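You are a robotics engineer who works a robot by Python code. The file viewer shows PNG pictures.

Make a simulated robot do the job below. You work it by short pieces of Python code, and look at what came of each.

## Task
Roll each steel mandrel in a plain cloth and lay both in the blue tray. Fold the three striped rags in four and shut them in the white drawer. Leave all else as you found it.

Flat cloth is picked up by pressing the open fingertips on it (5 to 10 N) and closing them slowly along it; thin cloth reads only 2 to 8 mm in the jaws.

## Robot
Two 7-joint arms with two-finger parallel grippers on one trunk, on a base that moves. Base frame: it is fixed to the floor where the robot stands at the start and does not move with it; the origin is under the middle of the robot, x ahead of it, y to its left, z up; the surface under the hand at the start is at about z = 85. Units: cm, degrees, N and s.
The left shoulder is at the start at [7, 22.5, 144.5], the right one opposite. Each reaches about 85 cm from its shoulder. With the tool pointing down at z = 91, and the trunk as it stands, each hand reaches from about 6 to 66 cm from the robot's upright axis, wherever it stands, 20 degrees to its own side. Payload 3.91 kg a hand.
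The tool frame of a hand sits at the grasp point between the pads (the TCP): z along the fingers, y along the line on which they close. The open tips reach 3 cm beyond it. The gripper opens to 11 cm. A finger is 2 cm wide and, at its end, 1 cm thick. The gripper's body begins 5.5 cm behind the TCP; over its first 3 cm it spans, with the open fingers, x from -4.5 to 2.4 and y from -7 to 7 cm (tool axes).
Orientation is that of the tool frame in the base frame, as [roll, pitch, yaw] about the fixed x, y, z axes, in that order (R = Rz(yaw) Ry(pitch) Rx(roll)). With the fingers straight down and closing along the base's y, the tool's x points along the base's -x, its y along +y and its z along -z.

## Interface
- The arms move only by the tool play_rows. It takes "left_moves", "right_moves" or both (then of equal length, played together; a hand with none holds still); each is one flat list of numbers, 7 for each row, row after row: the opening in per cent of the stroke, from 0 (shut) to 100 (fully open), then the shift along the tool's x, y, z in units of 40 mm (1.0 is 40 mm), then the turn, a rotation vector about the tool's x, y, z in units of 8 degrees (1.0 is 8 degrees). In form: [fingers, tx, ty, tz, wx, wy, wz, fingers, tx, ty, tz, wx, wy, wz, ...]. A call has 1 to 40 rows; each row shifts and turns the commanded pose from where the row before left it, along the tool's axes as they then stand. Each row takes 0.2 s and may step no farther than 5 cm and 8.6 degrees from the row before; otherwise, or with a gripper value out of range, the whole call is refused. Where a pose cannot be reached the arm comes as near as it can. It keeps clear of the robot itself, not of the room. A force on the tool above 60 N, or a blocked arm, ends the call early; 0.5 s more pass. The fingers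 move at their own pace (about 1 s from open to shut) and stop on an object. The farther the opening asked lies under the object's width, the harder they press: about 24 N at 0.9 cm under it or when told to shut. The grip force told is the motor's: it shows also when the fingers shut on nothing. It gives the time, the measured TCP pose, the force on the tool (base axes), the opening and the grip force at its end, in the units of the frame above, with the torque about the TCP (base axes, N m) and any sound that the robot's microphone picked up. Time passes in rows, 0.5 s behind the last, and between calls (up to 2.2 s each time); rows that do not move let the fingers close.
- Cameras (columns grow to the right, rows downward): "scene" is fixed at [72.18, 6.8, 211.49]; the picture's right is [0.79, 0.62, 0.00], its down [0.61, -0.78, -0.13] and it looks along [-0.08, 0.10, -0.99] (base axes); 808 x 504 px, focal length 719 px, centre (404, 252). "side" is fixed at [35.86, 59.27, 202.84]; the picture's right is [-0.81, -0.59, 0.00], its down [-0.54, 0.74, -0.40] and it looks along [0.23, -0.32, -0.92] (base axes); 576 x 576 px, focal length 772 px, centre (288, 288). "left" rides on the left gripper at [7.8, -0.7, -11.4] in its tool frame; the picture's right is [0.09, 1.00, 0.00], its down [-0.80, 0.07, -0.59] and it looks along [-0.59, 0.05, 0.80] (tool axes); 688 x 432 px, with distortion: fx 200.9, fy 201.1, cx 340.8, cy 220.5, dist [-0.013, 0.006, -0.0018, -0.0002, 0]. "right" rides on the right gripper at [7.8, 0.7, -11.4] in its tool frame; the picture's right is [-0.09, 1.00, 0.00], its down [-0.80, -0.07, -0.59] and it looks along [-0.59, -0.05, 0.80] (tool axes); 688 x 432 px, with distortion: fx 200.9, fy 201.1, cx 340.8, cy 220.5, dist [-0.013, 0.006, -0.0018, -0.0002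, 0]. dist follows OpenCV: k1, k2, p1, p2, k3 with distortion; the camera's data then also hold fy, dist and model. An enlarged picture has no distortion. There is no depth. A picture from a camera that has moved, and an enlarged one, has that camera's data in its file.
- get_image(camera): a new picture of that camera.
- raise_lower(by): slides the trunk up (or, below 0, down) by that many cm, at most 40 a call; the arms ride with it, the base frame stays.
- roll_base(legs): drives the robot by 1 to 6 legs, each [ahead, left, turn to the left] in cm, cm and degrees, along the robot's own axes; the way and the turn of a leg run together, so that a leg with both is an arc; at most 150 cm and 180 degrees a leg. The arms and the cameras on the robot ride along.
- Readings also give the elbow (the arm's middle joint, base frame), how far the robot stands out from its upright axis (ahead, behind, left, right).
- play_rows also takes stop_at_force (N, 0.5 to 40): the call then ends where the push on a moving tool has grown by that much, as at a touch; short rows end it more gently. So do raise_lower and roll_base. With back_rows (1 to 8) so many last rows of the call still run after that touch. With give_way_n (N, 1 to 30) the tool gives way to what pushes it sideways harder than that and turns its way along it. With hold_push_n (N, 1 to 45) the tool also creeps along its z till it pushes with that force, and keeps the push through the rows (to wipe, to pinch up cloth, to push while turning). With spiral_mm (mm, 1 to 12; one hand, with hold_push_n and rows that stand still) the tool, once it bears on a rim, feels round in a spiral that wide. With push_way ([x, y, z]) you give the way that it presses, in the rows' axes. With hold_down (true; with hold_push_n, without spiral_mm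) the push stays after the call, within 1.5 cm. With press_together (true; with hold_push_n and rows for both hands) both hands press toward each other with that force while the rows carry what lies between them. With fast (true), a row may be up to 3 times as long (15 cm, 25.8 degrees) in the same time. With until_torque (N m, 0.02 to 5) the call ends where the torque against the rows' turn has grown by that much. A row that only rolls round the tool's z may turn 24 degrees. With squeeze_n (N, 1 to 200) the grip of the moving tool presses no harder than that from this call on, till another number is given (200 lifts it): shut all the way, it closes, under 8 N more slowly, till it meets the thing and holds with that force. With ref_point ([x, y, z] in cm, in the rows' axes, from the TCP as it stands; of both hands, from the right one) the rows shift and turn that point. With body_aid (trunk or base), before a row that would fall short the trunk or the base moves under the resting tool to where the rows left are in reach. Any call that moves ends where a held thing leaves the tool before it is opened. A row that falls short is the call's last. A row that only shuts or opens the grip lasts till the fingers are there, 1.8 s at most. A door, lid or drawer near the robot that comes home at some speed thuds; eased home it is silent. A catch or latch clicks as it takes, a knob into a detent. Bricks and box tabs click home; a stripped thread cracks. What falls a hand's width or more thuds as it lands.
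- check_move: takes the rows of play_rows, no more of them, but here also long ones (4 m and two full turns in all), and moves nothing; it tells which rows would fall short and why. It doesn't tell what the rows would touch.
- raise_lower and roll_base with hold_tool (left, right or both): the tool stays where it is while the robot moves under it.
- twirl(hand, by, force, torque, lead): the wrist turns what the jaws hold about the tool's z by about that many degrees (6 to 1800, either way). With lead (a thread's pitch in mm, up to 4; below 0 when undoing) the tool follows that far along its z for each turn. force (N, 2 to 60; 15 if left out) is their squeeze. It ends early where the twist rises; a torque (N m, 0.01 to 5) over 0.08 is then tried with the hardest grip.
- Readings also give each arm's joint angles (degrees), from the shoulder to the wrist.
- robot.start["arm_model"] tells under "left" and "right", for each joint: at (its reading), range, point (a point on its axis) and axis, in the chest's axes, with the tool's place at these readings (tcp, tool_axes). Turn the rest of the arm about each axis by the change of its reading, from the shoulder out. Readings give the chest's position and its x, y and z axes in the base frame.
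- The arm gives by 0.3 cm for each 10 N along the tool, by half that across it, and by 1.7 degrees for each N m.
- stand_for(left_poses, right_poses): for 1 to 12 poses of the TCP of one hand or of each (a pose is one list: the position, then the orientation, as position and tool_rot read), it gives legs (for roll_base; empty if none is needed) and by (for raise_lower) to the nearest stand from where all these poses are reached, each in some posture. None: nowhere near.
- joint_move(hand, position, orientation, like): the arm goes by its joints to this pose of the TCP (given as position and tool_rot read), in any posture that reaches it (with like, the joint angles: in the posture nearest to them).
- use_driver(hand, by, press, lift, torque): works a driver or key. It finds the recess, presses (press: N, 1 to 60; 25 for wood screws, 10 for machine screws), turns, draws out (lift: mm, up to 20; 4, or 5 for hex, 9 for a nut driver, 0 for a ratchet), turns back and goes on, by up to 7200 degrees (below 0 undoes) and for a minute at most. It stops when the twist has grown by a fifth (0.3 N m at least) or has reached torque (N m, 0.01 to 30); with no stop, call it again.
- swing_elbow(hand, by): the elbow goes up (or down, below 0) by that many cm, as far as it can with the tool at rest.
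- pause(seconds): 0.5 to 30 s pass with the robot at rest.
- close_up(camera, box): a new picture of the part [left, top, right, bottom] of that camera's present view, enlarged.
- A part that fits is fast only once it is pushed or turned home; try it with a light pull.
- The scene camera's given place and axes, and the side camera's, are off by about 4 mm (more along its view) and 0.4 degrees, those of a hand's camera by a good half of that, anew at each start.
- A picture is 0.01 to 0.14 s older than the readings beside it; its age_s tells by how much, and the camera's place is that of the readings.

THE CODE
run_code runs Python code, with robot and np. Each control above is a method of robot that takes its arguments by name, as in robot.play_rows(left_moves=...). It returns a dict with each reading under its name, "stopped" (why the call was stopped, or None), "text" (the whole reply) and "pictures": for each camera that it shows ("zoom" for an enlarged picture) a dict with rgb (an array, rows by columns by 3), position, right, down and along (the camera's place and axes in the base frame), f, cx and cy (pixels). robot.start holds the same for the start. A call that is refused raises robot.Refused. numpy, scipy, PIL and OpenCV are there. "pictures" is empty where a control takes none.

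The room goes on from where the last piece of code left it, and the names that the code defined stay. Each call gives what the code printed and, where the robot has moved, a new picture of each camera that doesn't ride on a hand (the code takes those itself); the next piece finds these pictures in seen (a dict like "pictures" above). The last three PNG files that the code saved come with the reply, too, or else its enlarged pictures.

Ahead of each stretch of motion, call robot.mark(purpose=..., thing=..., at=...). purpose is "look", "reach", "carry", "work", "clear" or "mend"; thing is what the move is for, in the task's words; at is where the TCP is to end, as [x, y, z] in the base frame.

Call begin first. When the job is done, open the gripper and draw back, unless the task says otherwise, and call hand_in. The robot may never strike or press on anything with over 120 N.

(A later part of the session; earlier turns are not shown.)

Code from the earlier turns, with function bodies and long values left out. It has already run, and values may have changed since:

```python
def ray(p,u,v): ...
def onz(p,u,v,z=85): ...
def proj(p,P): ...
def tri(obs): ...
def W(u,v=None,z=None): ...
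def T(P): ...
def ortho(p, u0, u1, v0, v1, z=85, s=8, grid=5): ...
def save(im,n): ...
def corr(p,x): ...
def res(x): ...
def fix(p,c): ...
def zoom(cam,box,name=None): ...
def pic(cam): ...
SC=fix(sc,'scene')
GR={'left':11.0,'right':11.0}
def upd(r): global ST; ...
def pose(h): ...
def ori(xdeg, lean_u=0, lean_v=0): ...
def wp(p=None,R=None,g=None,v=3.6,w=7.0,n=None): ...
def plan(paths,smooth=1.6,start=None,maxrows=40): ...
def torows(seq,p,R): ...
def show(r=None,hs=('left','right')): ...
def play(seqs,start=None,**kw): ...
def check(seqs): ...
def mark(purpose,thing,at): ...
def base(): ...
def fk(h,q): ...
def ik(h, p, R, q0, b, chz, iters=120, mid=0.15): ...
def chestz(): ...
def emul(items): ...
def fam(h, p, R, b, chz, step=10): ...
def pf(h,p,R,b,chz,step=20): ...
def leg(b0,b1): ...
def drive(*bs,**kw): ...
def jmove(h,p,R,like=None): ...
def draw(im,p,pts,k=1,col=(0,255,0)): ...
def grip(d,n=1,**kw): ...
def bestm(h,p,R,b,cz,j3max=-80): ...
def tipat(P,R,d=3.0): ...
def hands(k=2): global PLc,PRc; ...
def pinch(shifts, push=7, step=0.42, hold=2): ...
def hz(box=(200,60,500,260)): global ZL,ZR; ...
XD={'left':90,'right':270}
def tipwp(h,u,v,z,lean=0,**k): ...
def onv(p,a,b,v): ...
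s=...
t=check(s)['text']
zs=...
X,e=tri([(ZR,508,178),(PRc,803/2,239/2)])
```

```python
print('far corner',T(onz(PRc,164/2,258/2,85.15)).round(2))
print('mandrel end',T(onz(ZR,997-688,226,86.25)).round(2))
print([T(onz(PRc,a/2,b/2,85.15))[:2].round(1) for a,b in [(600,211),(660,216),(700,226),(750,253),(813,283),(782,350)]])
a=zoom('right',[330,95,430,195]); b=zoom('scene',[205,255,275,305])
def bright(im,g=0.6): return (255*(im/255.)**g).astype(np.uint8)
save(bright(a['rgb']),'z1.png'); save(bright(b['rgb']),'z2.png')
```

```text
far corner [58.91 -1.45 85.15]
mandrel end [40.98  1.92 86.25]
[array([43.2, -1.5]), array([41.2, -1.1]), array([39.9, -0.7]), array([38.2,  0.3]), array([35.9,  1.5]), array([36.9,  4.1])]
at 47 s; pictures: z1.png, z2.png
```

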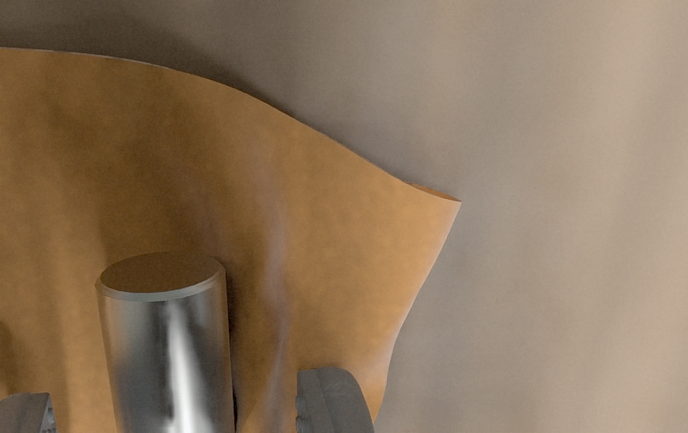

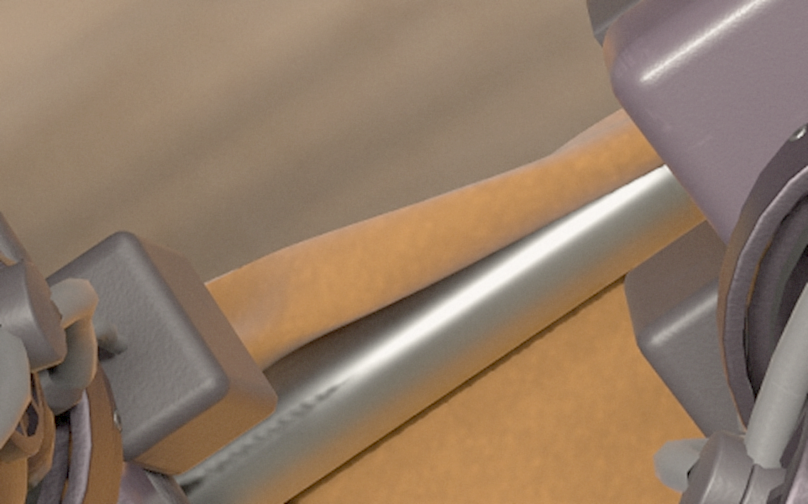

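```python
Rv=ori(270,0,-28)
s=plan({'right':[wp((41.1,4.5,92.5),ori(270,0,-5),v=2),wp(tipat((36.5,1,90),Rv),Rv,g=3.2)]})
t=check(s)['text']; print(t,len(s['right']))
if t.startswith('every'):
    mark('mend','plain cloth',s['right'][-1][0]); r=play(s); show(r,['right'])
    a=zoom('right',[250,150,410,270]); save(bright(a['rgb'],.75),'z1.png'); zs=zoom('scene',[170,215,330,335],'z2.png'); hands()
```

```text
every row is in reach 7
right p [36.48 -0.42 92.61] x [ 0.   -0.88 -0.47] z [-0.    0.47 -0.88] F [ 0.2 -1.3 -0.6] w 3.31 gf 0.2 q [59, 57, -123, 115, -17, -16, 35] el [ 34. -35. 134.]
   right joints allow a turn about the tool's z of [140.0, -210.0]
at 50 s; pictures: scene, side, z2.png, l.png, r.png
```

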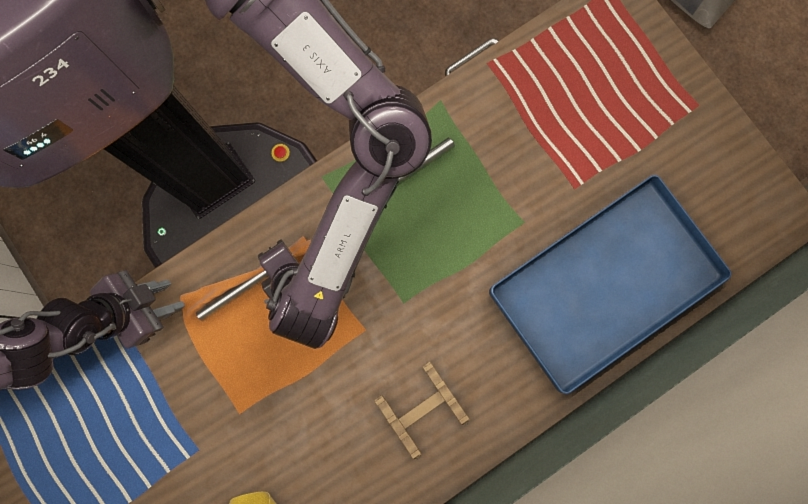

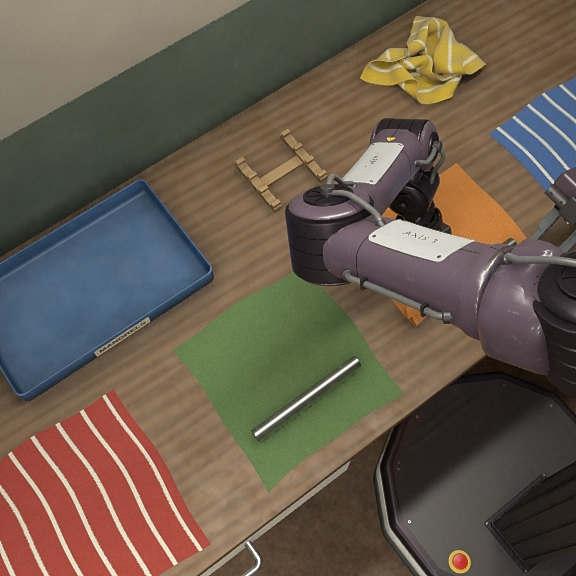

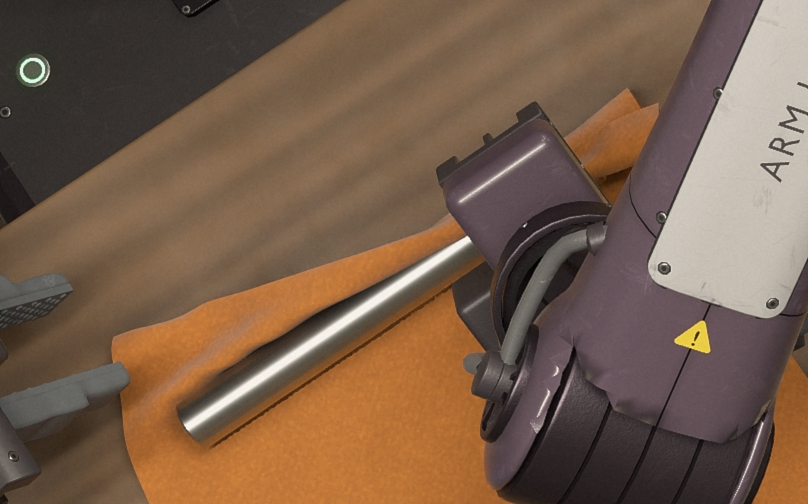

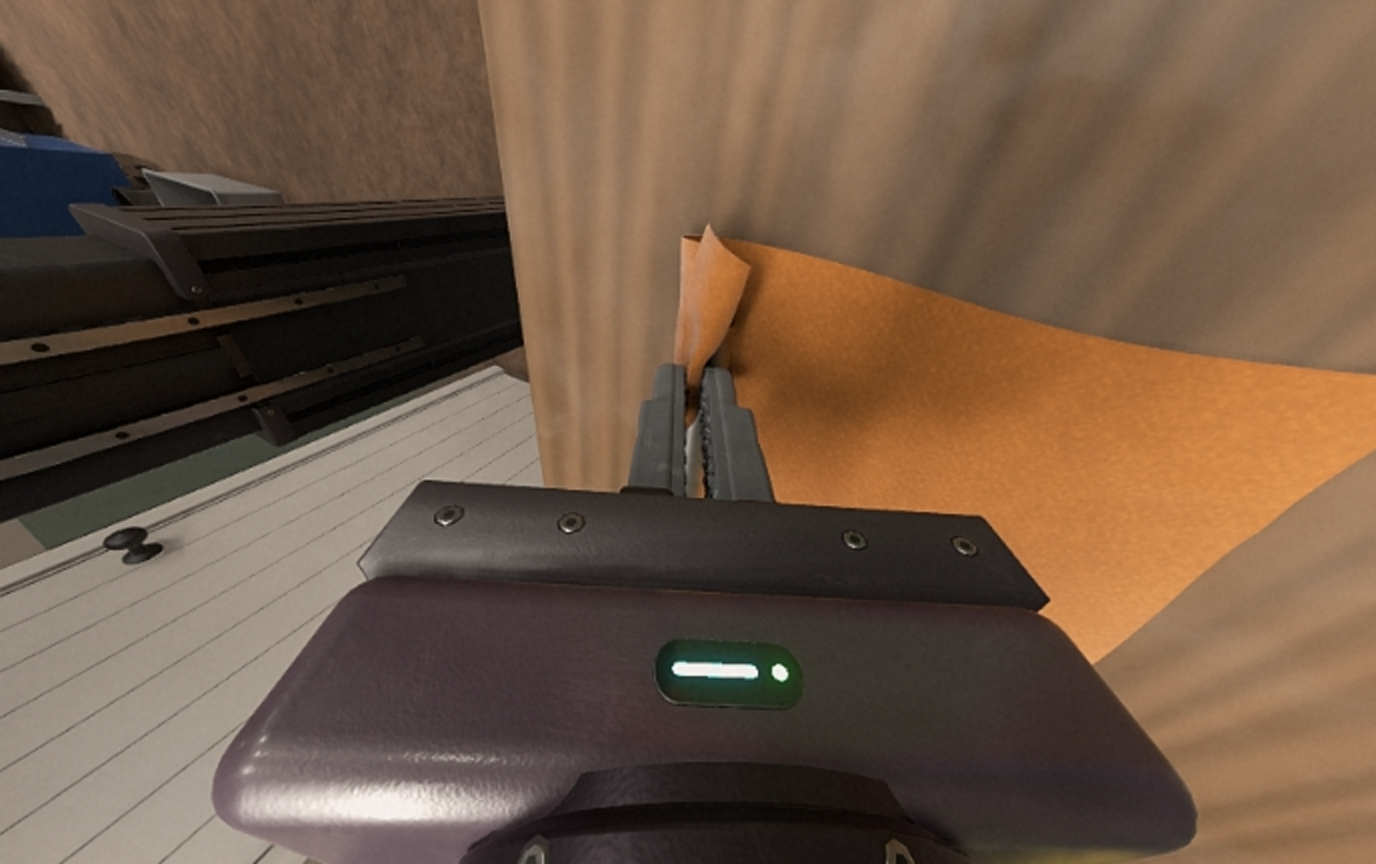

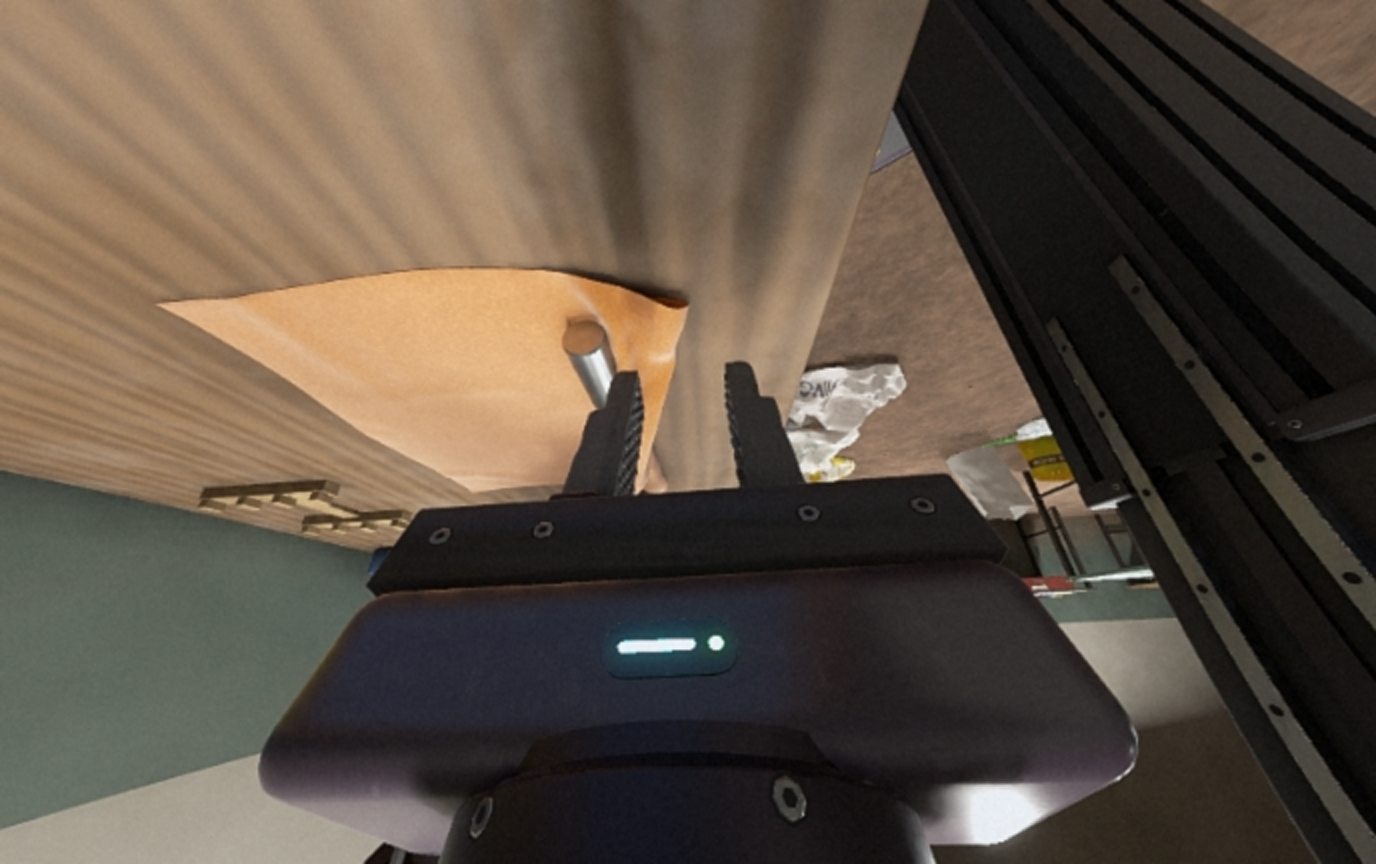

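```python
a=zoom('right',[265,115,365,205]); save(bright(a['rgb'],.8),'z1.png')
X,e=tri([(PRc,688/2,307/2),(zs,112,338)]); print(T(X).round(2),e)
save(ortho(zs,30,48,-4,28,z=86,s=40,grid=1),'o.png')
```

```text
[36.02  1.17 85.6 ] [0.11005616779643848, 0.110056167796451]
at 50 s; pictures: z1.png, o.png
```

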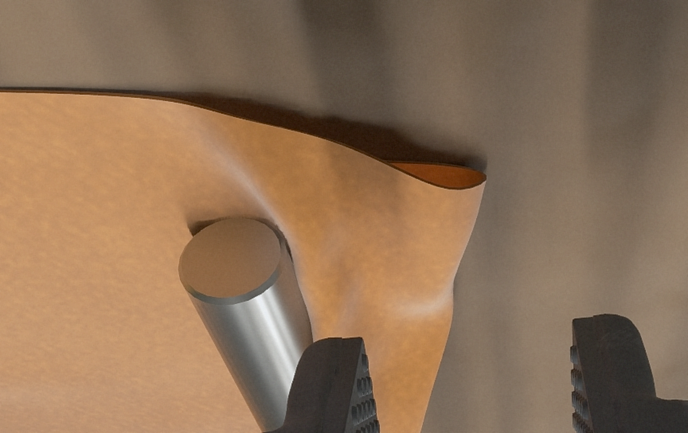

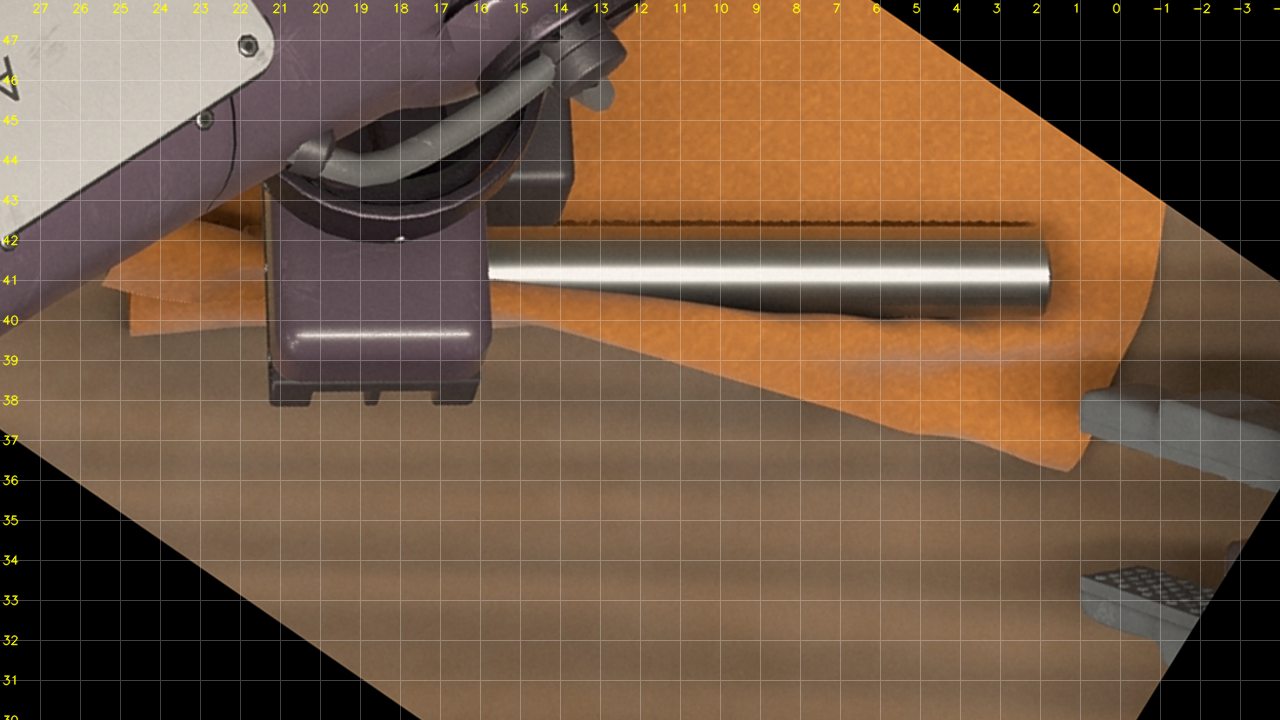

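```python
mark('mend','plain cloth',(36.5,3.2,88.3))
s=plan({'right':[wp((36.5,3.2,91),ori(270),g=3.2),wp((36.5,3.2,88.5),v=1.3)]}); r=play(s)
r=play(plan({'right':[wp((36.5,3.2,88.3),n=1),wp(n=3)]},smooth=.01),hold_push_n=7); show(r,['right'])
r=pinch({'right':(1.5,0,0)}); show(r,['right']); hz((260,80,440,230))
```

```text
right p [36.55  3.24 88.14] x [ 0. -1. -0.] z [ 0.01  0.   -1.  ] F [ 1.  -2.8  5.9] w 3.31 gf 0.1 q [56, 27, -118, 102, -51, -39, 69] el [ 41. -23. 128.]
   left_mean force [-0.19, 1.28, 0.62]
   right_mean force [-0.24, -3.17, 8.72]
   right joints allow a turn about the tool's z of [290.0, -260.0]
right p [37.97  3.25 88.16] x [ 0. -1. -0.] z [-0.  0. -1.] F [-1.3 -1.3  7. ] w 0.23 gf 4.7 q [57, 27, -117, 100, -52, -36, 68] el [ 41. -23. 129.]
   right joints allow a turn about the tool's z of [290.0, -260.0]
at 56 s; pictures: scene, side, h.png
```

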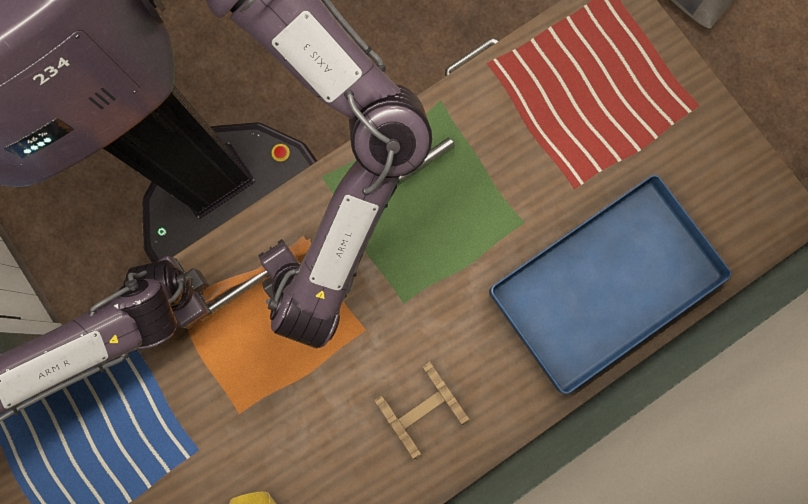

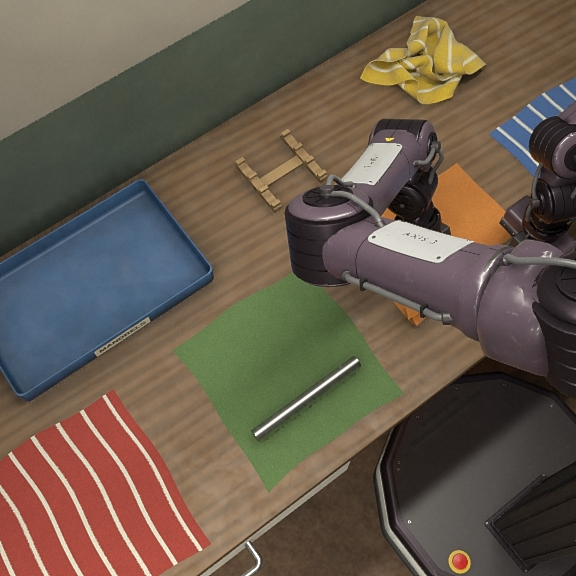

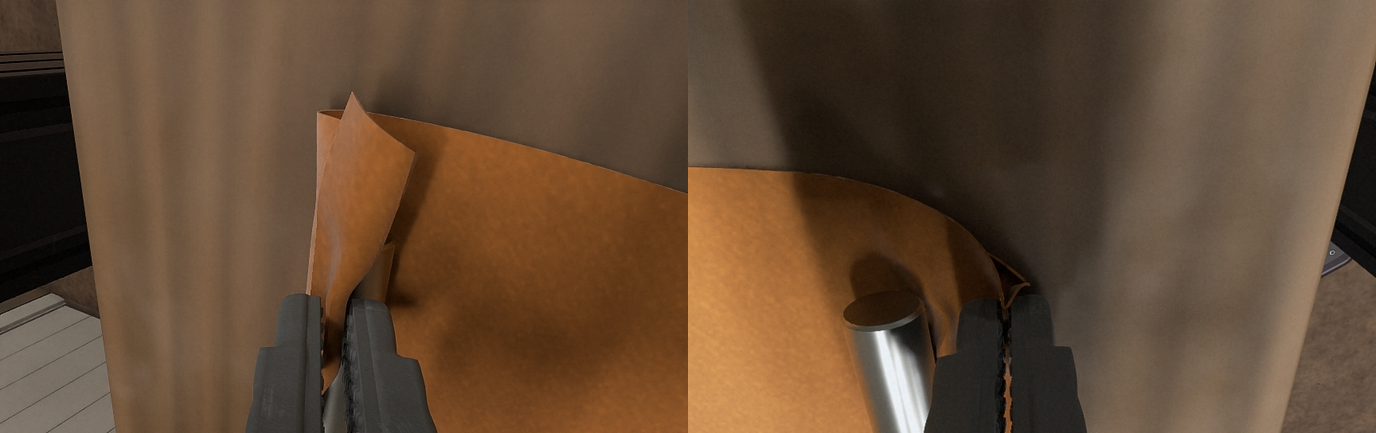

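```python
def tw(h,P,lean=0,lv=0,**k):
    R=ori(XD[h],lean,lv); return wp(tipat(P,R),R,**k)
pl=(41.5,19.6,87.95)
s=plan({'right':[tw('right',(38.4,3.0,86.6),0,v=.9),tw('right',(39.2,2.6,87.7),4,v=.9),tw('right',(40.2,2.1,88.1),12,v=1),tw('right',(41.3,1.7,88.1),24,v=1,w=6),tw('right',(43.2,1.5,87.9),28,v=.9),tw('right',(44.6,1.5,87.0),28,v=.8)],
        'left':[wp(),wp(),wp(),wp(),tw('left',(43.6,19.6,87.85),28,v=.9),tw('left',(45.1,19.6,86.9),28,v=.8)]},smooth=1.3)
t=check(s)['text']; print(t,len(s['right']))
if t.startswith('every'):
    mark('work','plain cloth',s['right'][-1][0]); r=play(s); show(r); hz((260,80,440,230)); zs=zoom('scene',[170,225,330,345],'z1.png')
```

```text
every row is in reach 13
left p [46.59 19.57 89.58] x [-0.  1.  0.] z [-0.47 -0.   -0.88] F [-0.5 -2.   2.4] w 0.67 gf 14.1 q [63, 11, -112, 64, -71, 10, 54] el [ 45.  38. 130.]
right p [46.13  1.47 89.46] x [-0.01 -1.    0.01] z [-0.47 -0.   -0.88] F [0.7 1.1 0.5] w 0.23 gf 5.4 q [61, 17, -109, 67, -72, 6, 52] el [ 44. -17. 130.]
   left joints allow a turn about the tool's z of [250.0, -120.0]
   right joints allow a turn about the tool's z of [130.0, -240.0]
at 59 s; pictures: scene, side, h.png, z1.png
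```

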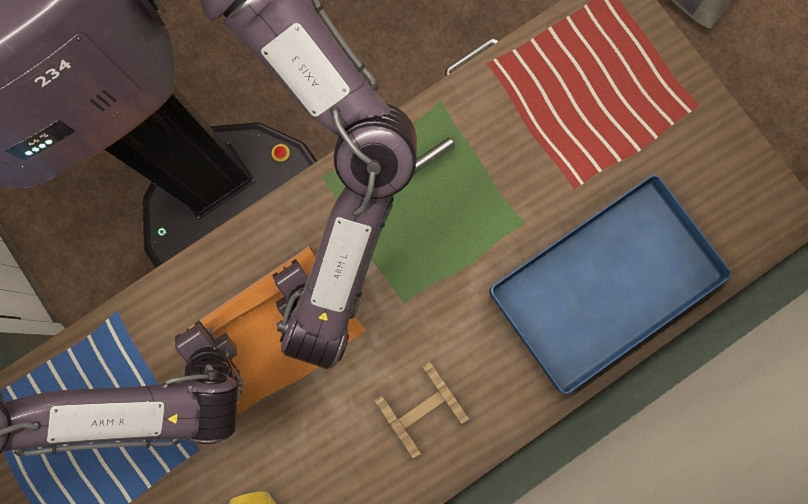

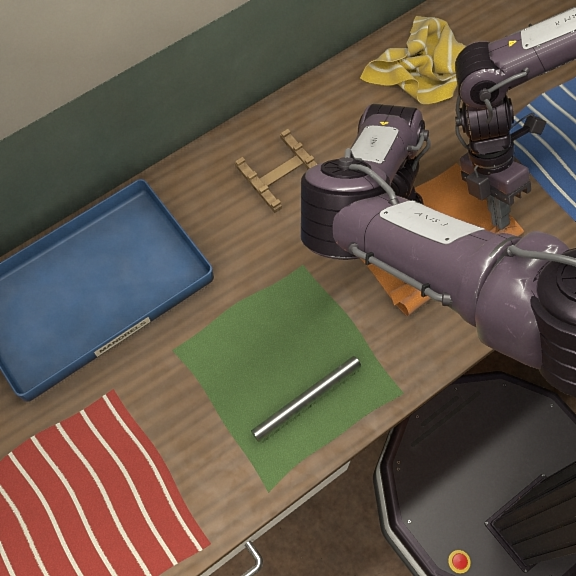

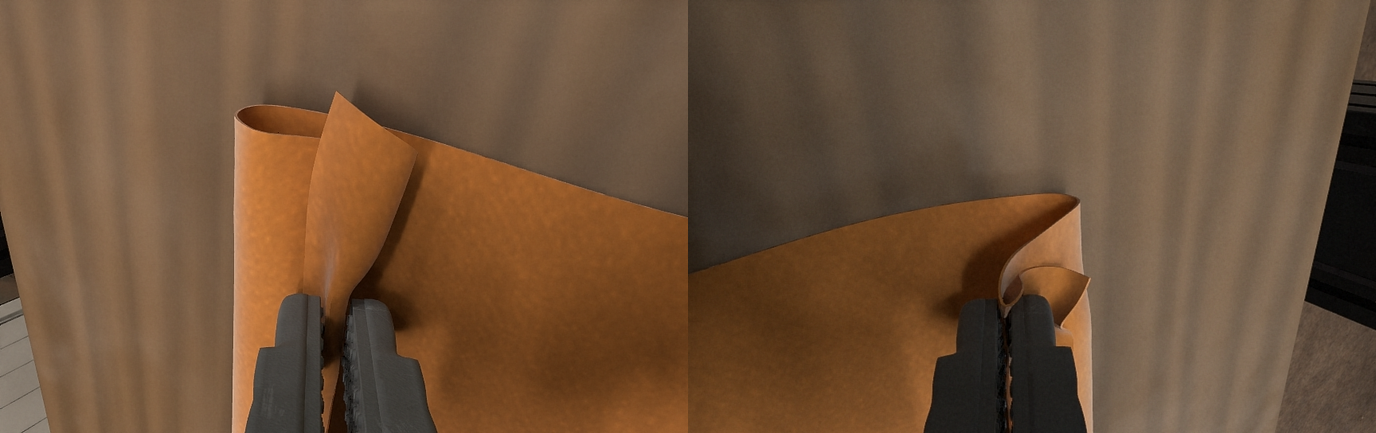

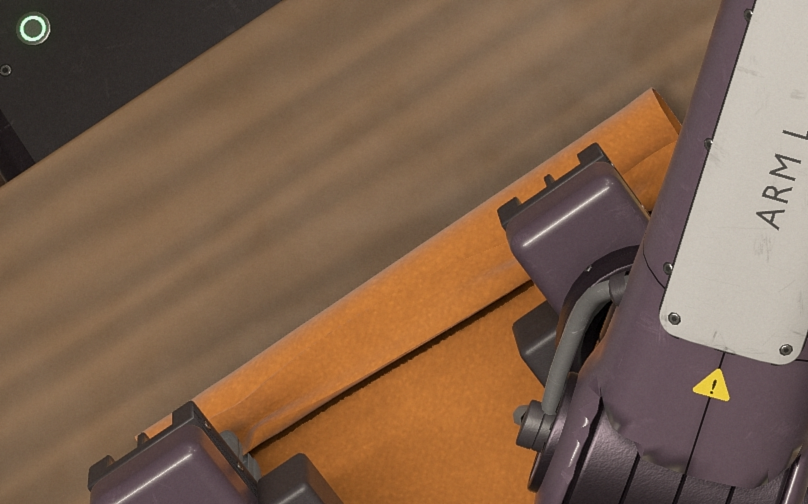

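```python
save(np.vstack([ortho(zs,38,50,-4,28,z=86.3,s=36,grid=1),np.hstack([ortho(ZL,38,50,12,28,z=86.3,s=36,grid=1),ortho(ZR,38,50,-4,12,z=86.3,s=36,grid=1)])]),'o.png')
```

```text
at 59 s; pictures: o.png
```

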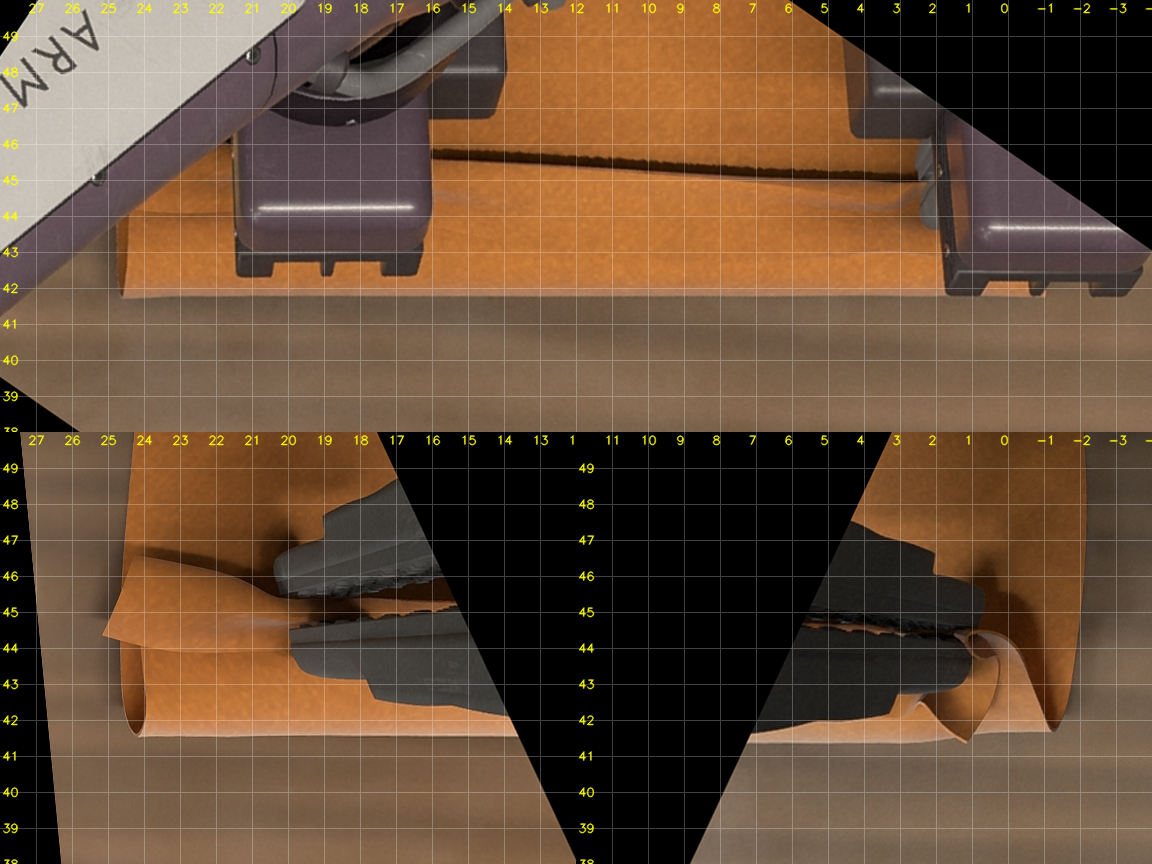

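```python
s=plan({'right':[tw('right',(45.3,1.5,86.8),28,g=1.3,n=2),tw('right',(46.0,1.5,86.9),28,g=1.6,n=2),tw('right',(47.3,1.8,89.5),20,v=1.2),tw('right',(43.5,4.6,90.2),0,v=2)],
        'left':[tw('left',(45.6,19.6,86.8),28,g=1.6,n=2),tw('left',(46.2,19.6,86.9),28,g=1.9,n=2),tw('left',(47.5,19.6,89.5),20,v=1.2),tw('left',(43.5,19.2,90.2),0,g=1.6,v=2)]},smooth=1.2)
t=check(s)['text']; print(t,len(s['right']))
if t.startswith('every'):
    mark('work','plain cloth',s['right'][-1][0]); r=play(s); show(r); hz((260,80,440,230)); zs=zoom('scene',[170,225,330,345],'z1.png')
```

```text
every row is in reach 11
left p [43.34 19.28 93.21] x [ 0.01  1.   -0.  ] z [ 0. -0. -1.] F [0.9 0.9 0.8] w 1.77 gf 0.0 q [66, 25, -114, 102, -60, -28, 74] el [ 44.  45. 132.]
right p [43.53  4.56 93.19] x [ 0.01 -1.   -0.  ] z [-0.  0. -1.] F [ 1.  -1.8  0.1] w 1.42 gf 0.0 q [64, 26, -111, 101, -62, -29, 72] el [ 44. -22. 132.]
   left joints allow a turn about the tool's z of [260.0, -110.0]
   right joints allow a turn about the tool's z of [110.0, -260.0]
at 62 s; pictures: scene, side, h.png, z1.png
```

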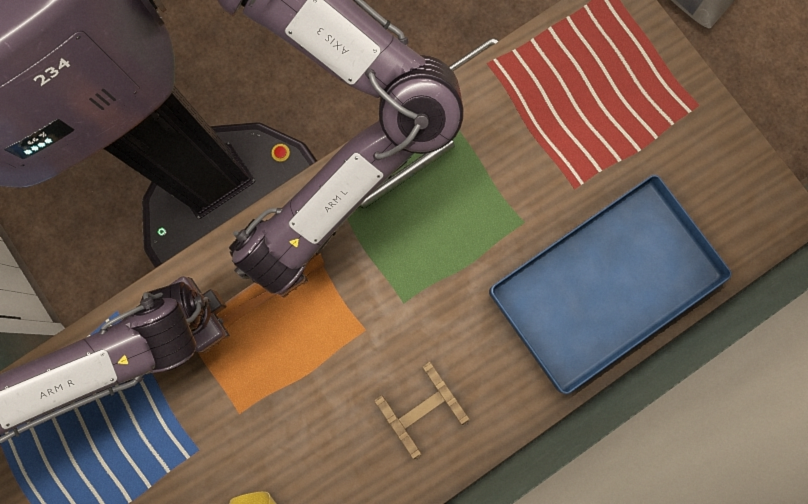

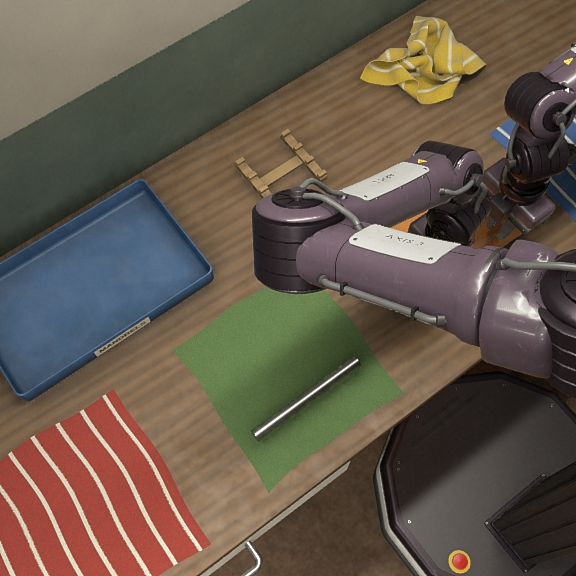

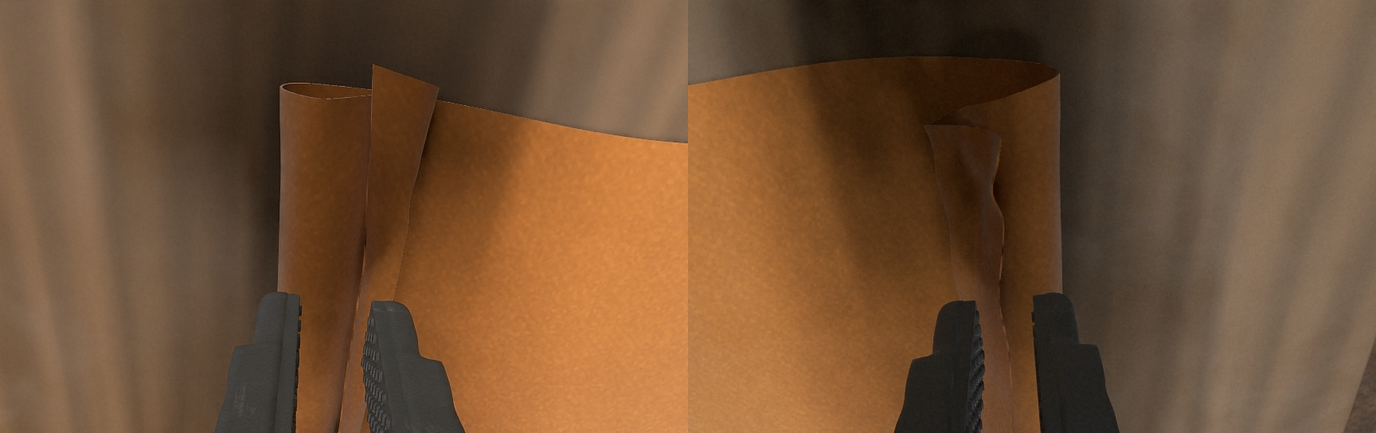

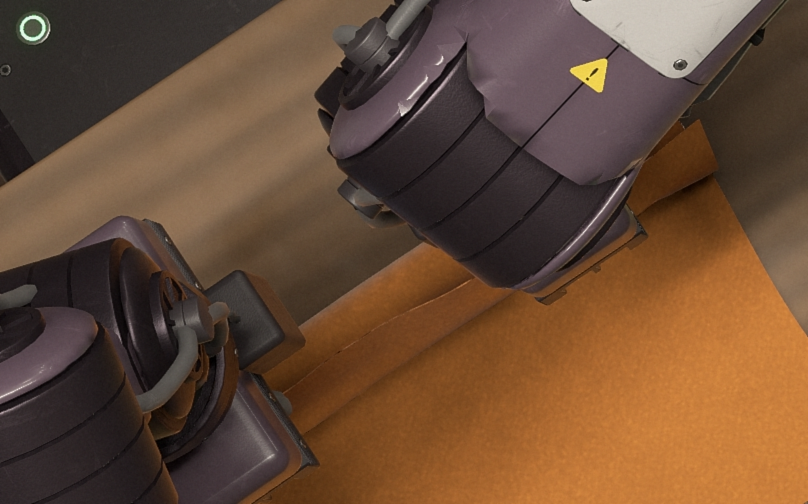

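```python
def rollview(vc,u0,u1,z=86.3,n='o.png',g=.8):
    s=36
    save(bright(np.vstack([ortho(zs,u0,u1,vc-16,vc+16,z=z,s=s,grid=1),np.hstack([ortho(ZL,u0,u1,vc,vc+16,z=z,s=s,grid=1),ortho(ZR,u0,u1,vc-16,vc,z=z,s=s,grid=1)])]),g),n)
rollview(12,39,51)
```

```text
at 62 s; pictures: o.png
```

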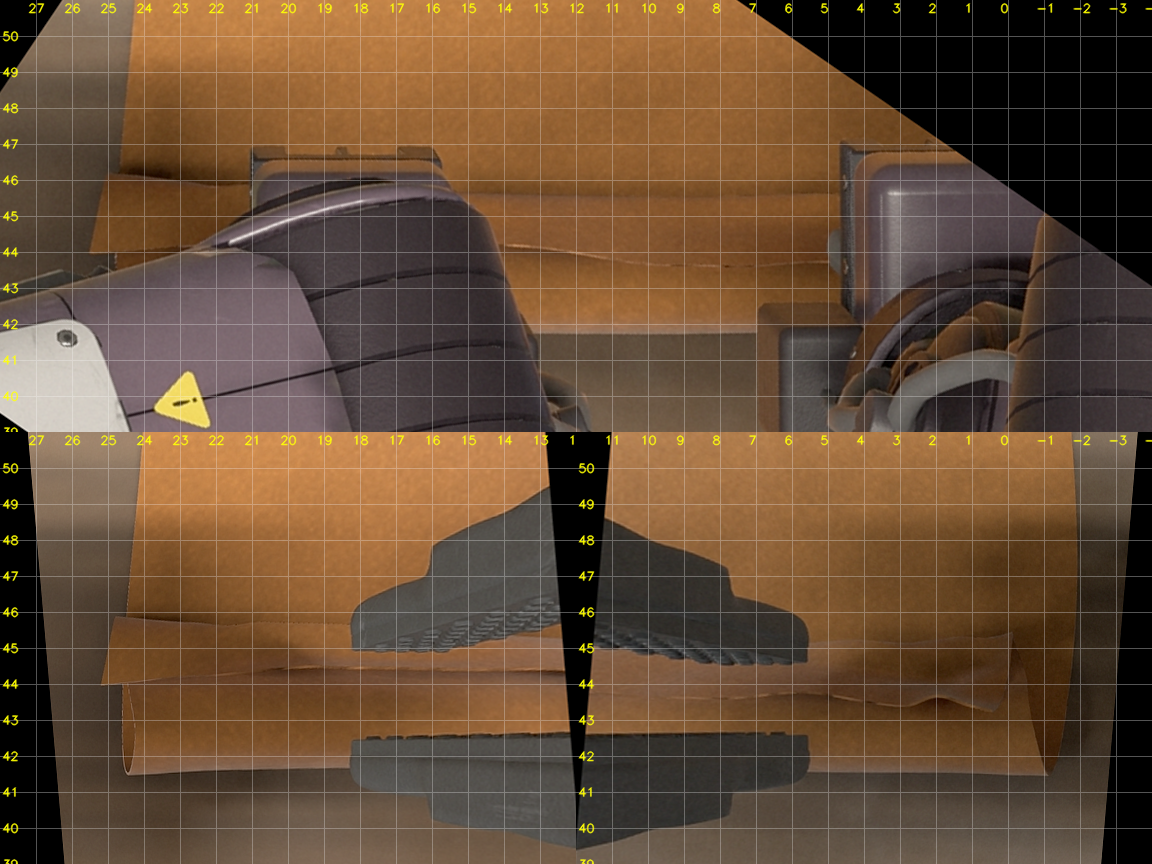

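```python
def both(f): return {h:f(h) for h in ('left','right')}
VH={'left':19.2,'right':4.6}
mark('work','steel mandrel',(47,4.6,90.5))
r=play(plan(both(lambda h:[wp((41.9,VH[h],92),ori(XD[h]),g=0.9,v=1.5),wp((41.8,VH[h],90.8),v=1)])))
r=play(plan(both(lambda h:[wp((41.8,VH[h],90.55),n=1),wp(n=3)]),smooth=.01),hold_push_n=6); show(r)
def stroke(d,step=.7,push=6):
    n=int(np.ceil(abs(d)/step)); seqs={}
    for h in ('left','right'):
        p,R=pose(h); seqs[h]=[(p+[d*i/n,0,0],R,GR[h]) for i in range(1,n+1)]
    return play(seqs,hold_push_n=push)
r=stroke(5.2); show(r); hz((260,80,440,230)); zs=zoom('scene',[180,235,340,355]); rollview(12,41,53)
```

```text
left p [41.75 19.18 90.39] x [-0.  1.  0.] z [ 0.  0. -1.] F [-1.3  0.9  6.4] w 0.93 gf 0.1 q [62, 24, -116, 99, -56, -31, 72] el [ 44.  45. 131.]
right p [41.8  4.6 90.3] x [ 0. -1.  0.] z [ 0.  0. -1.] F [ 0.1 -2.   8. ] w 0.84 gf 0.1 q [60, 25, -113, 98, -57, -32, 70] el [ 43. -22. 130.]
   left_mean force [-0.75, 1.01, 3.67]
   right_mean force [-0.76, -1.44, 6.85]
   left joints allow a turn about the tool's z of [260.0, -300.0]
   right joints allow a turn about the tool's z of [300.0, -260.0]
left p [46.97 19.15 90.38] x [-0.    1.   -0.01] z [-0.   -0.01 -1.  ] F [-1.6 -1.2  4.3] w 0.96 gf 0.4 q [64, 23, -113, 91, -56, -24, 66] el [ 44.  44. 131.]
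right p [46.96  4.66 90.31] x [ 0. -1. -0.] z [-0.  0. -1.] F [ 0.4 -1.   4.8] w 0.84 gf 0.1 q [62, 23, -110, 91, -58, -26, 65] el [ 44. -21. 131.]
   left joints allow a turn about the tool's z of [260.0, -290.0]
   right joints allow a turn about the tool's z of [300.0, -260.0]
at 67 s; pictures: scene, side, h.png, o.png
```

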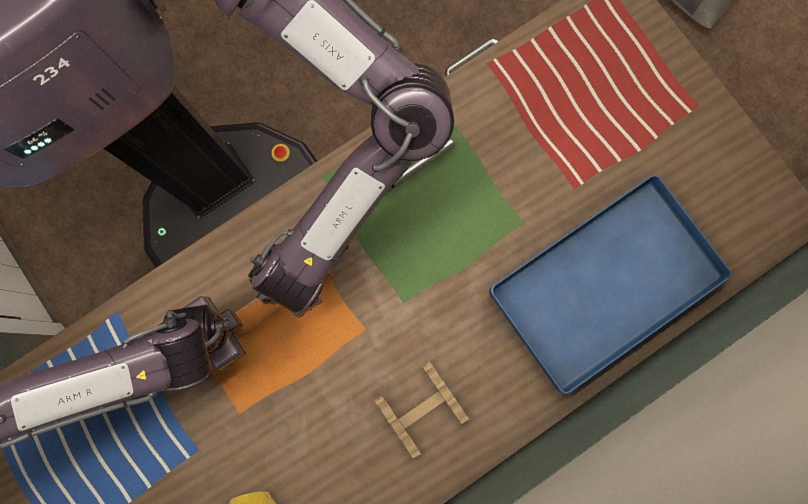

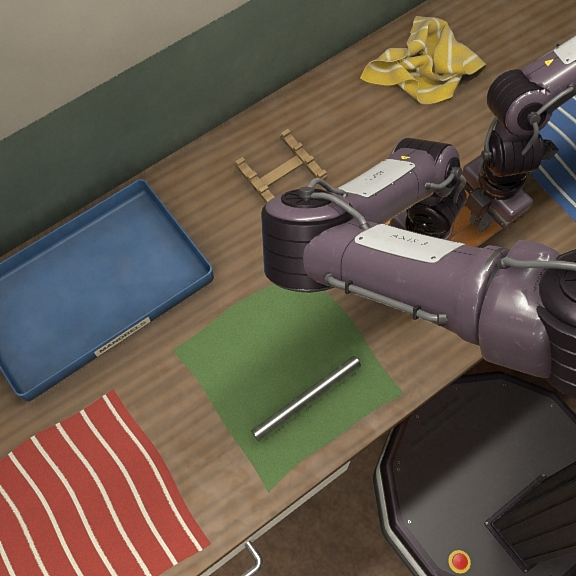

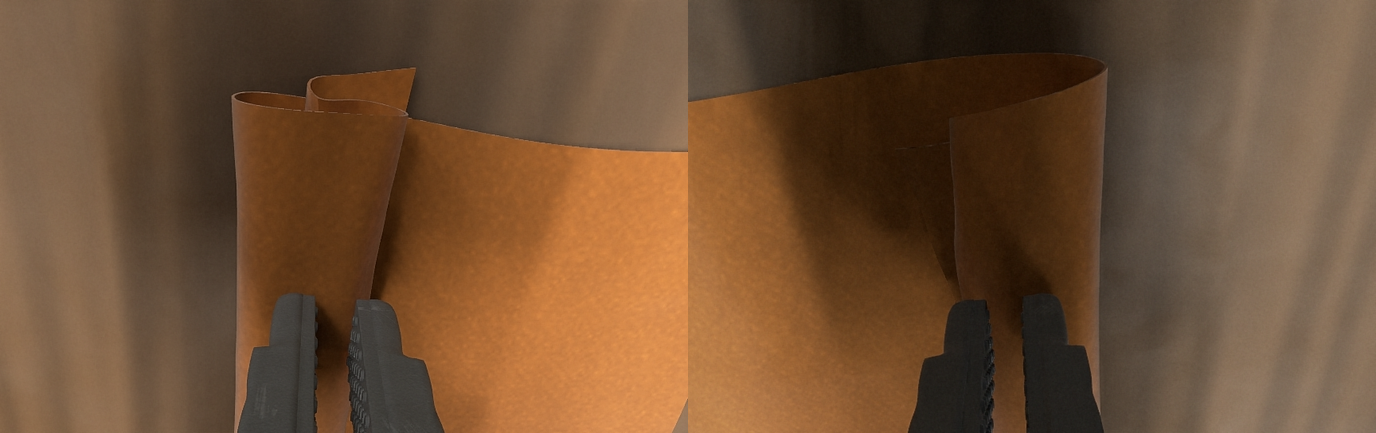

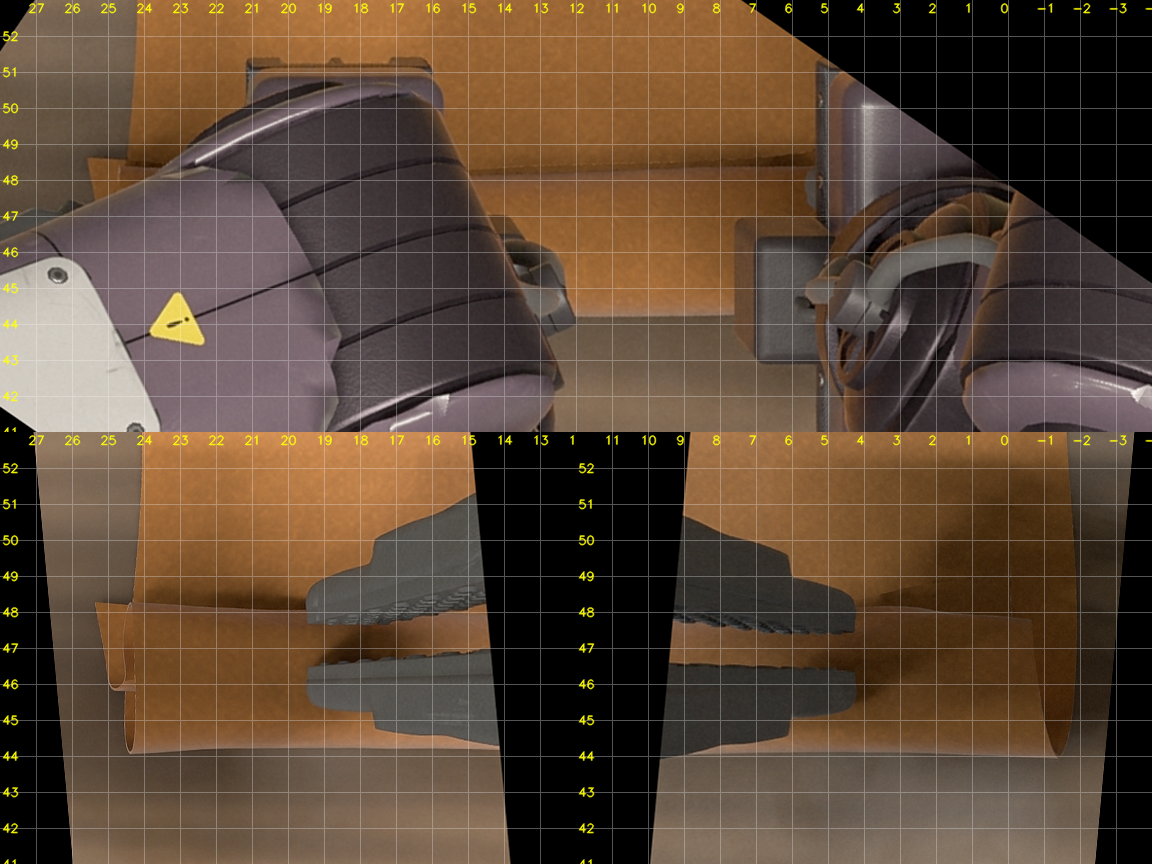

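```python
def cycle(m,adv,g=1.4,ztop=None,push=6):
    z={h:pose(h)[0][2] for h in ('left','right')}; c=m-(g/2+1-.15)
    if ztop: z={h:ztop for h in z}
    mark('work','steel mandrel',(c+2*adv,VH['right'],z['right']))
    r=play(plan(both(lambda h:[wp(pose(h)[0]+[-.1,0,1.3],v=1.3),wp((c,VH[h],z[h]+1.3),ori(XD[h]),g=g,v=2),wp((c,VH[h],z[h]+.05),v=1.0)]),smooth=1.0))
    n=int(np.ceil(2*adv/.75)); seqs={}
    for h in ('left','right'):
        p,R=pose(h); seqs[h]=[(p,R,g)]*2+[(p+[2*adv*i/n,0,0],R,g) for i in range(1,n+1)]
    return play(seqs,hold_push_n=push)
def look_roll(vc,m):
    global zs
    hz((260,80,440,230)); c=proj(SC,W(m,vc,86)); x0=np.clip(c[0]-90,0,628); y0=np.clip(c[1]-65,0,374); zs=zoom('scene',[x0,y0,x0+180,y0+130]); rollview(vc,round(m)-5,round(m)+7)
r=cycle(45.45,3.5); show(r); look_roll(12,49)
```

```text
left p [50.87 19.29 90.29] x [-0.01  1.    0.01] z [ 0.    0.01 -1.  ] F [-0.4 -0.   1.6] w 1.39 gf 0.0 q [64, 21, -111, 84, -58, -21, 62] el [ 45.  43. 131.]
right p [50.97  4.54 90.24] x [-0. -1.  0.] z [-0. -0. -1.] F [1.2 0.1 0.3] w 1.36 gf 0.1 q [62, 22, -108, 84, -59, -23, 60] el [ 44. -20. 131.]
   left joints allow a turn about the tool's z of [250.0, -290.0]
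   right joints allow a turn about the tool's z of [290.0, -250.0]
at 71 s; pictures: scene, side, h.png, o.png
```

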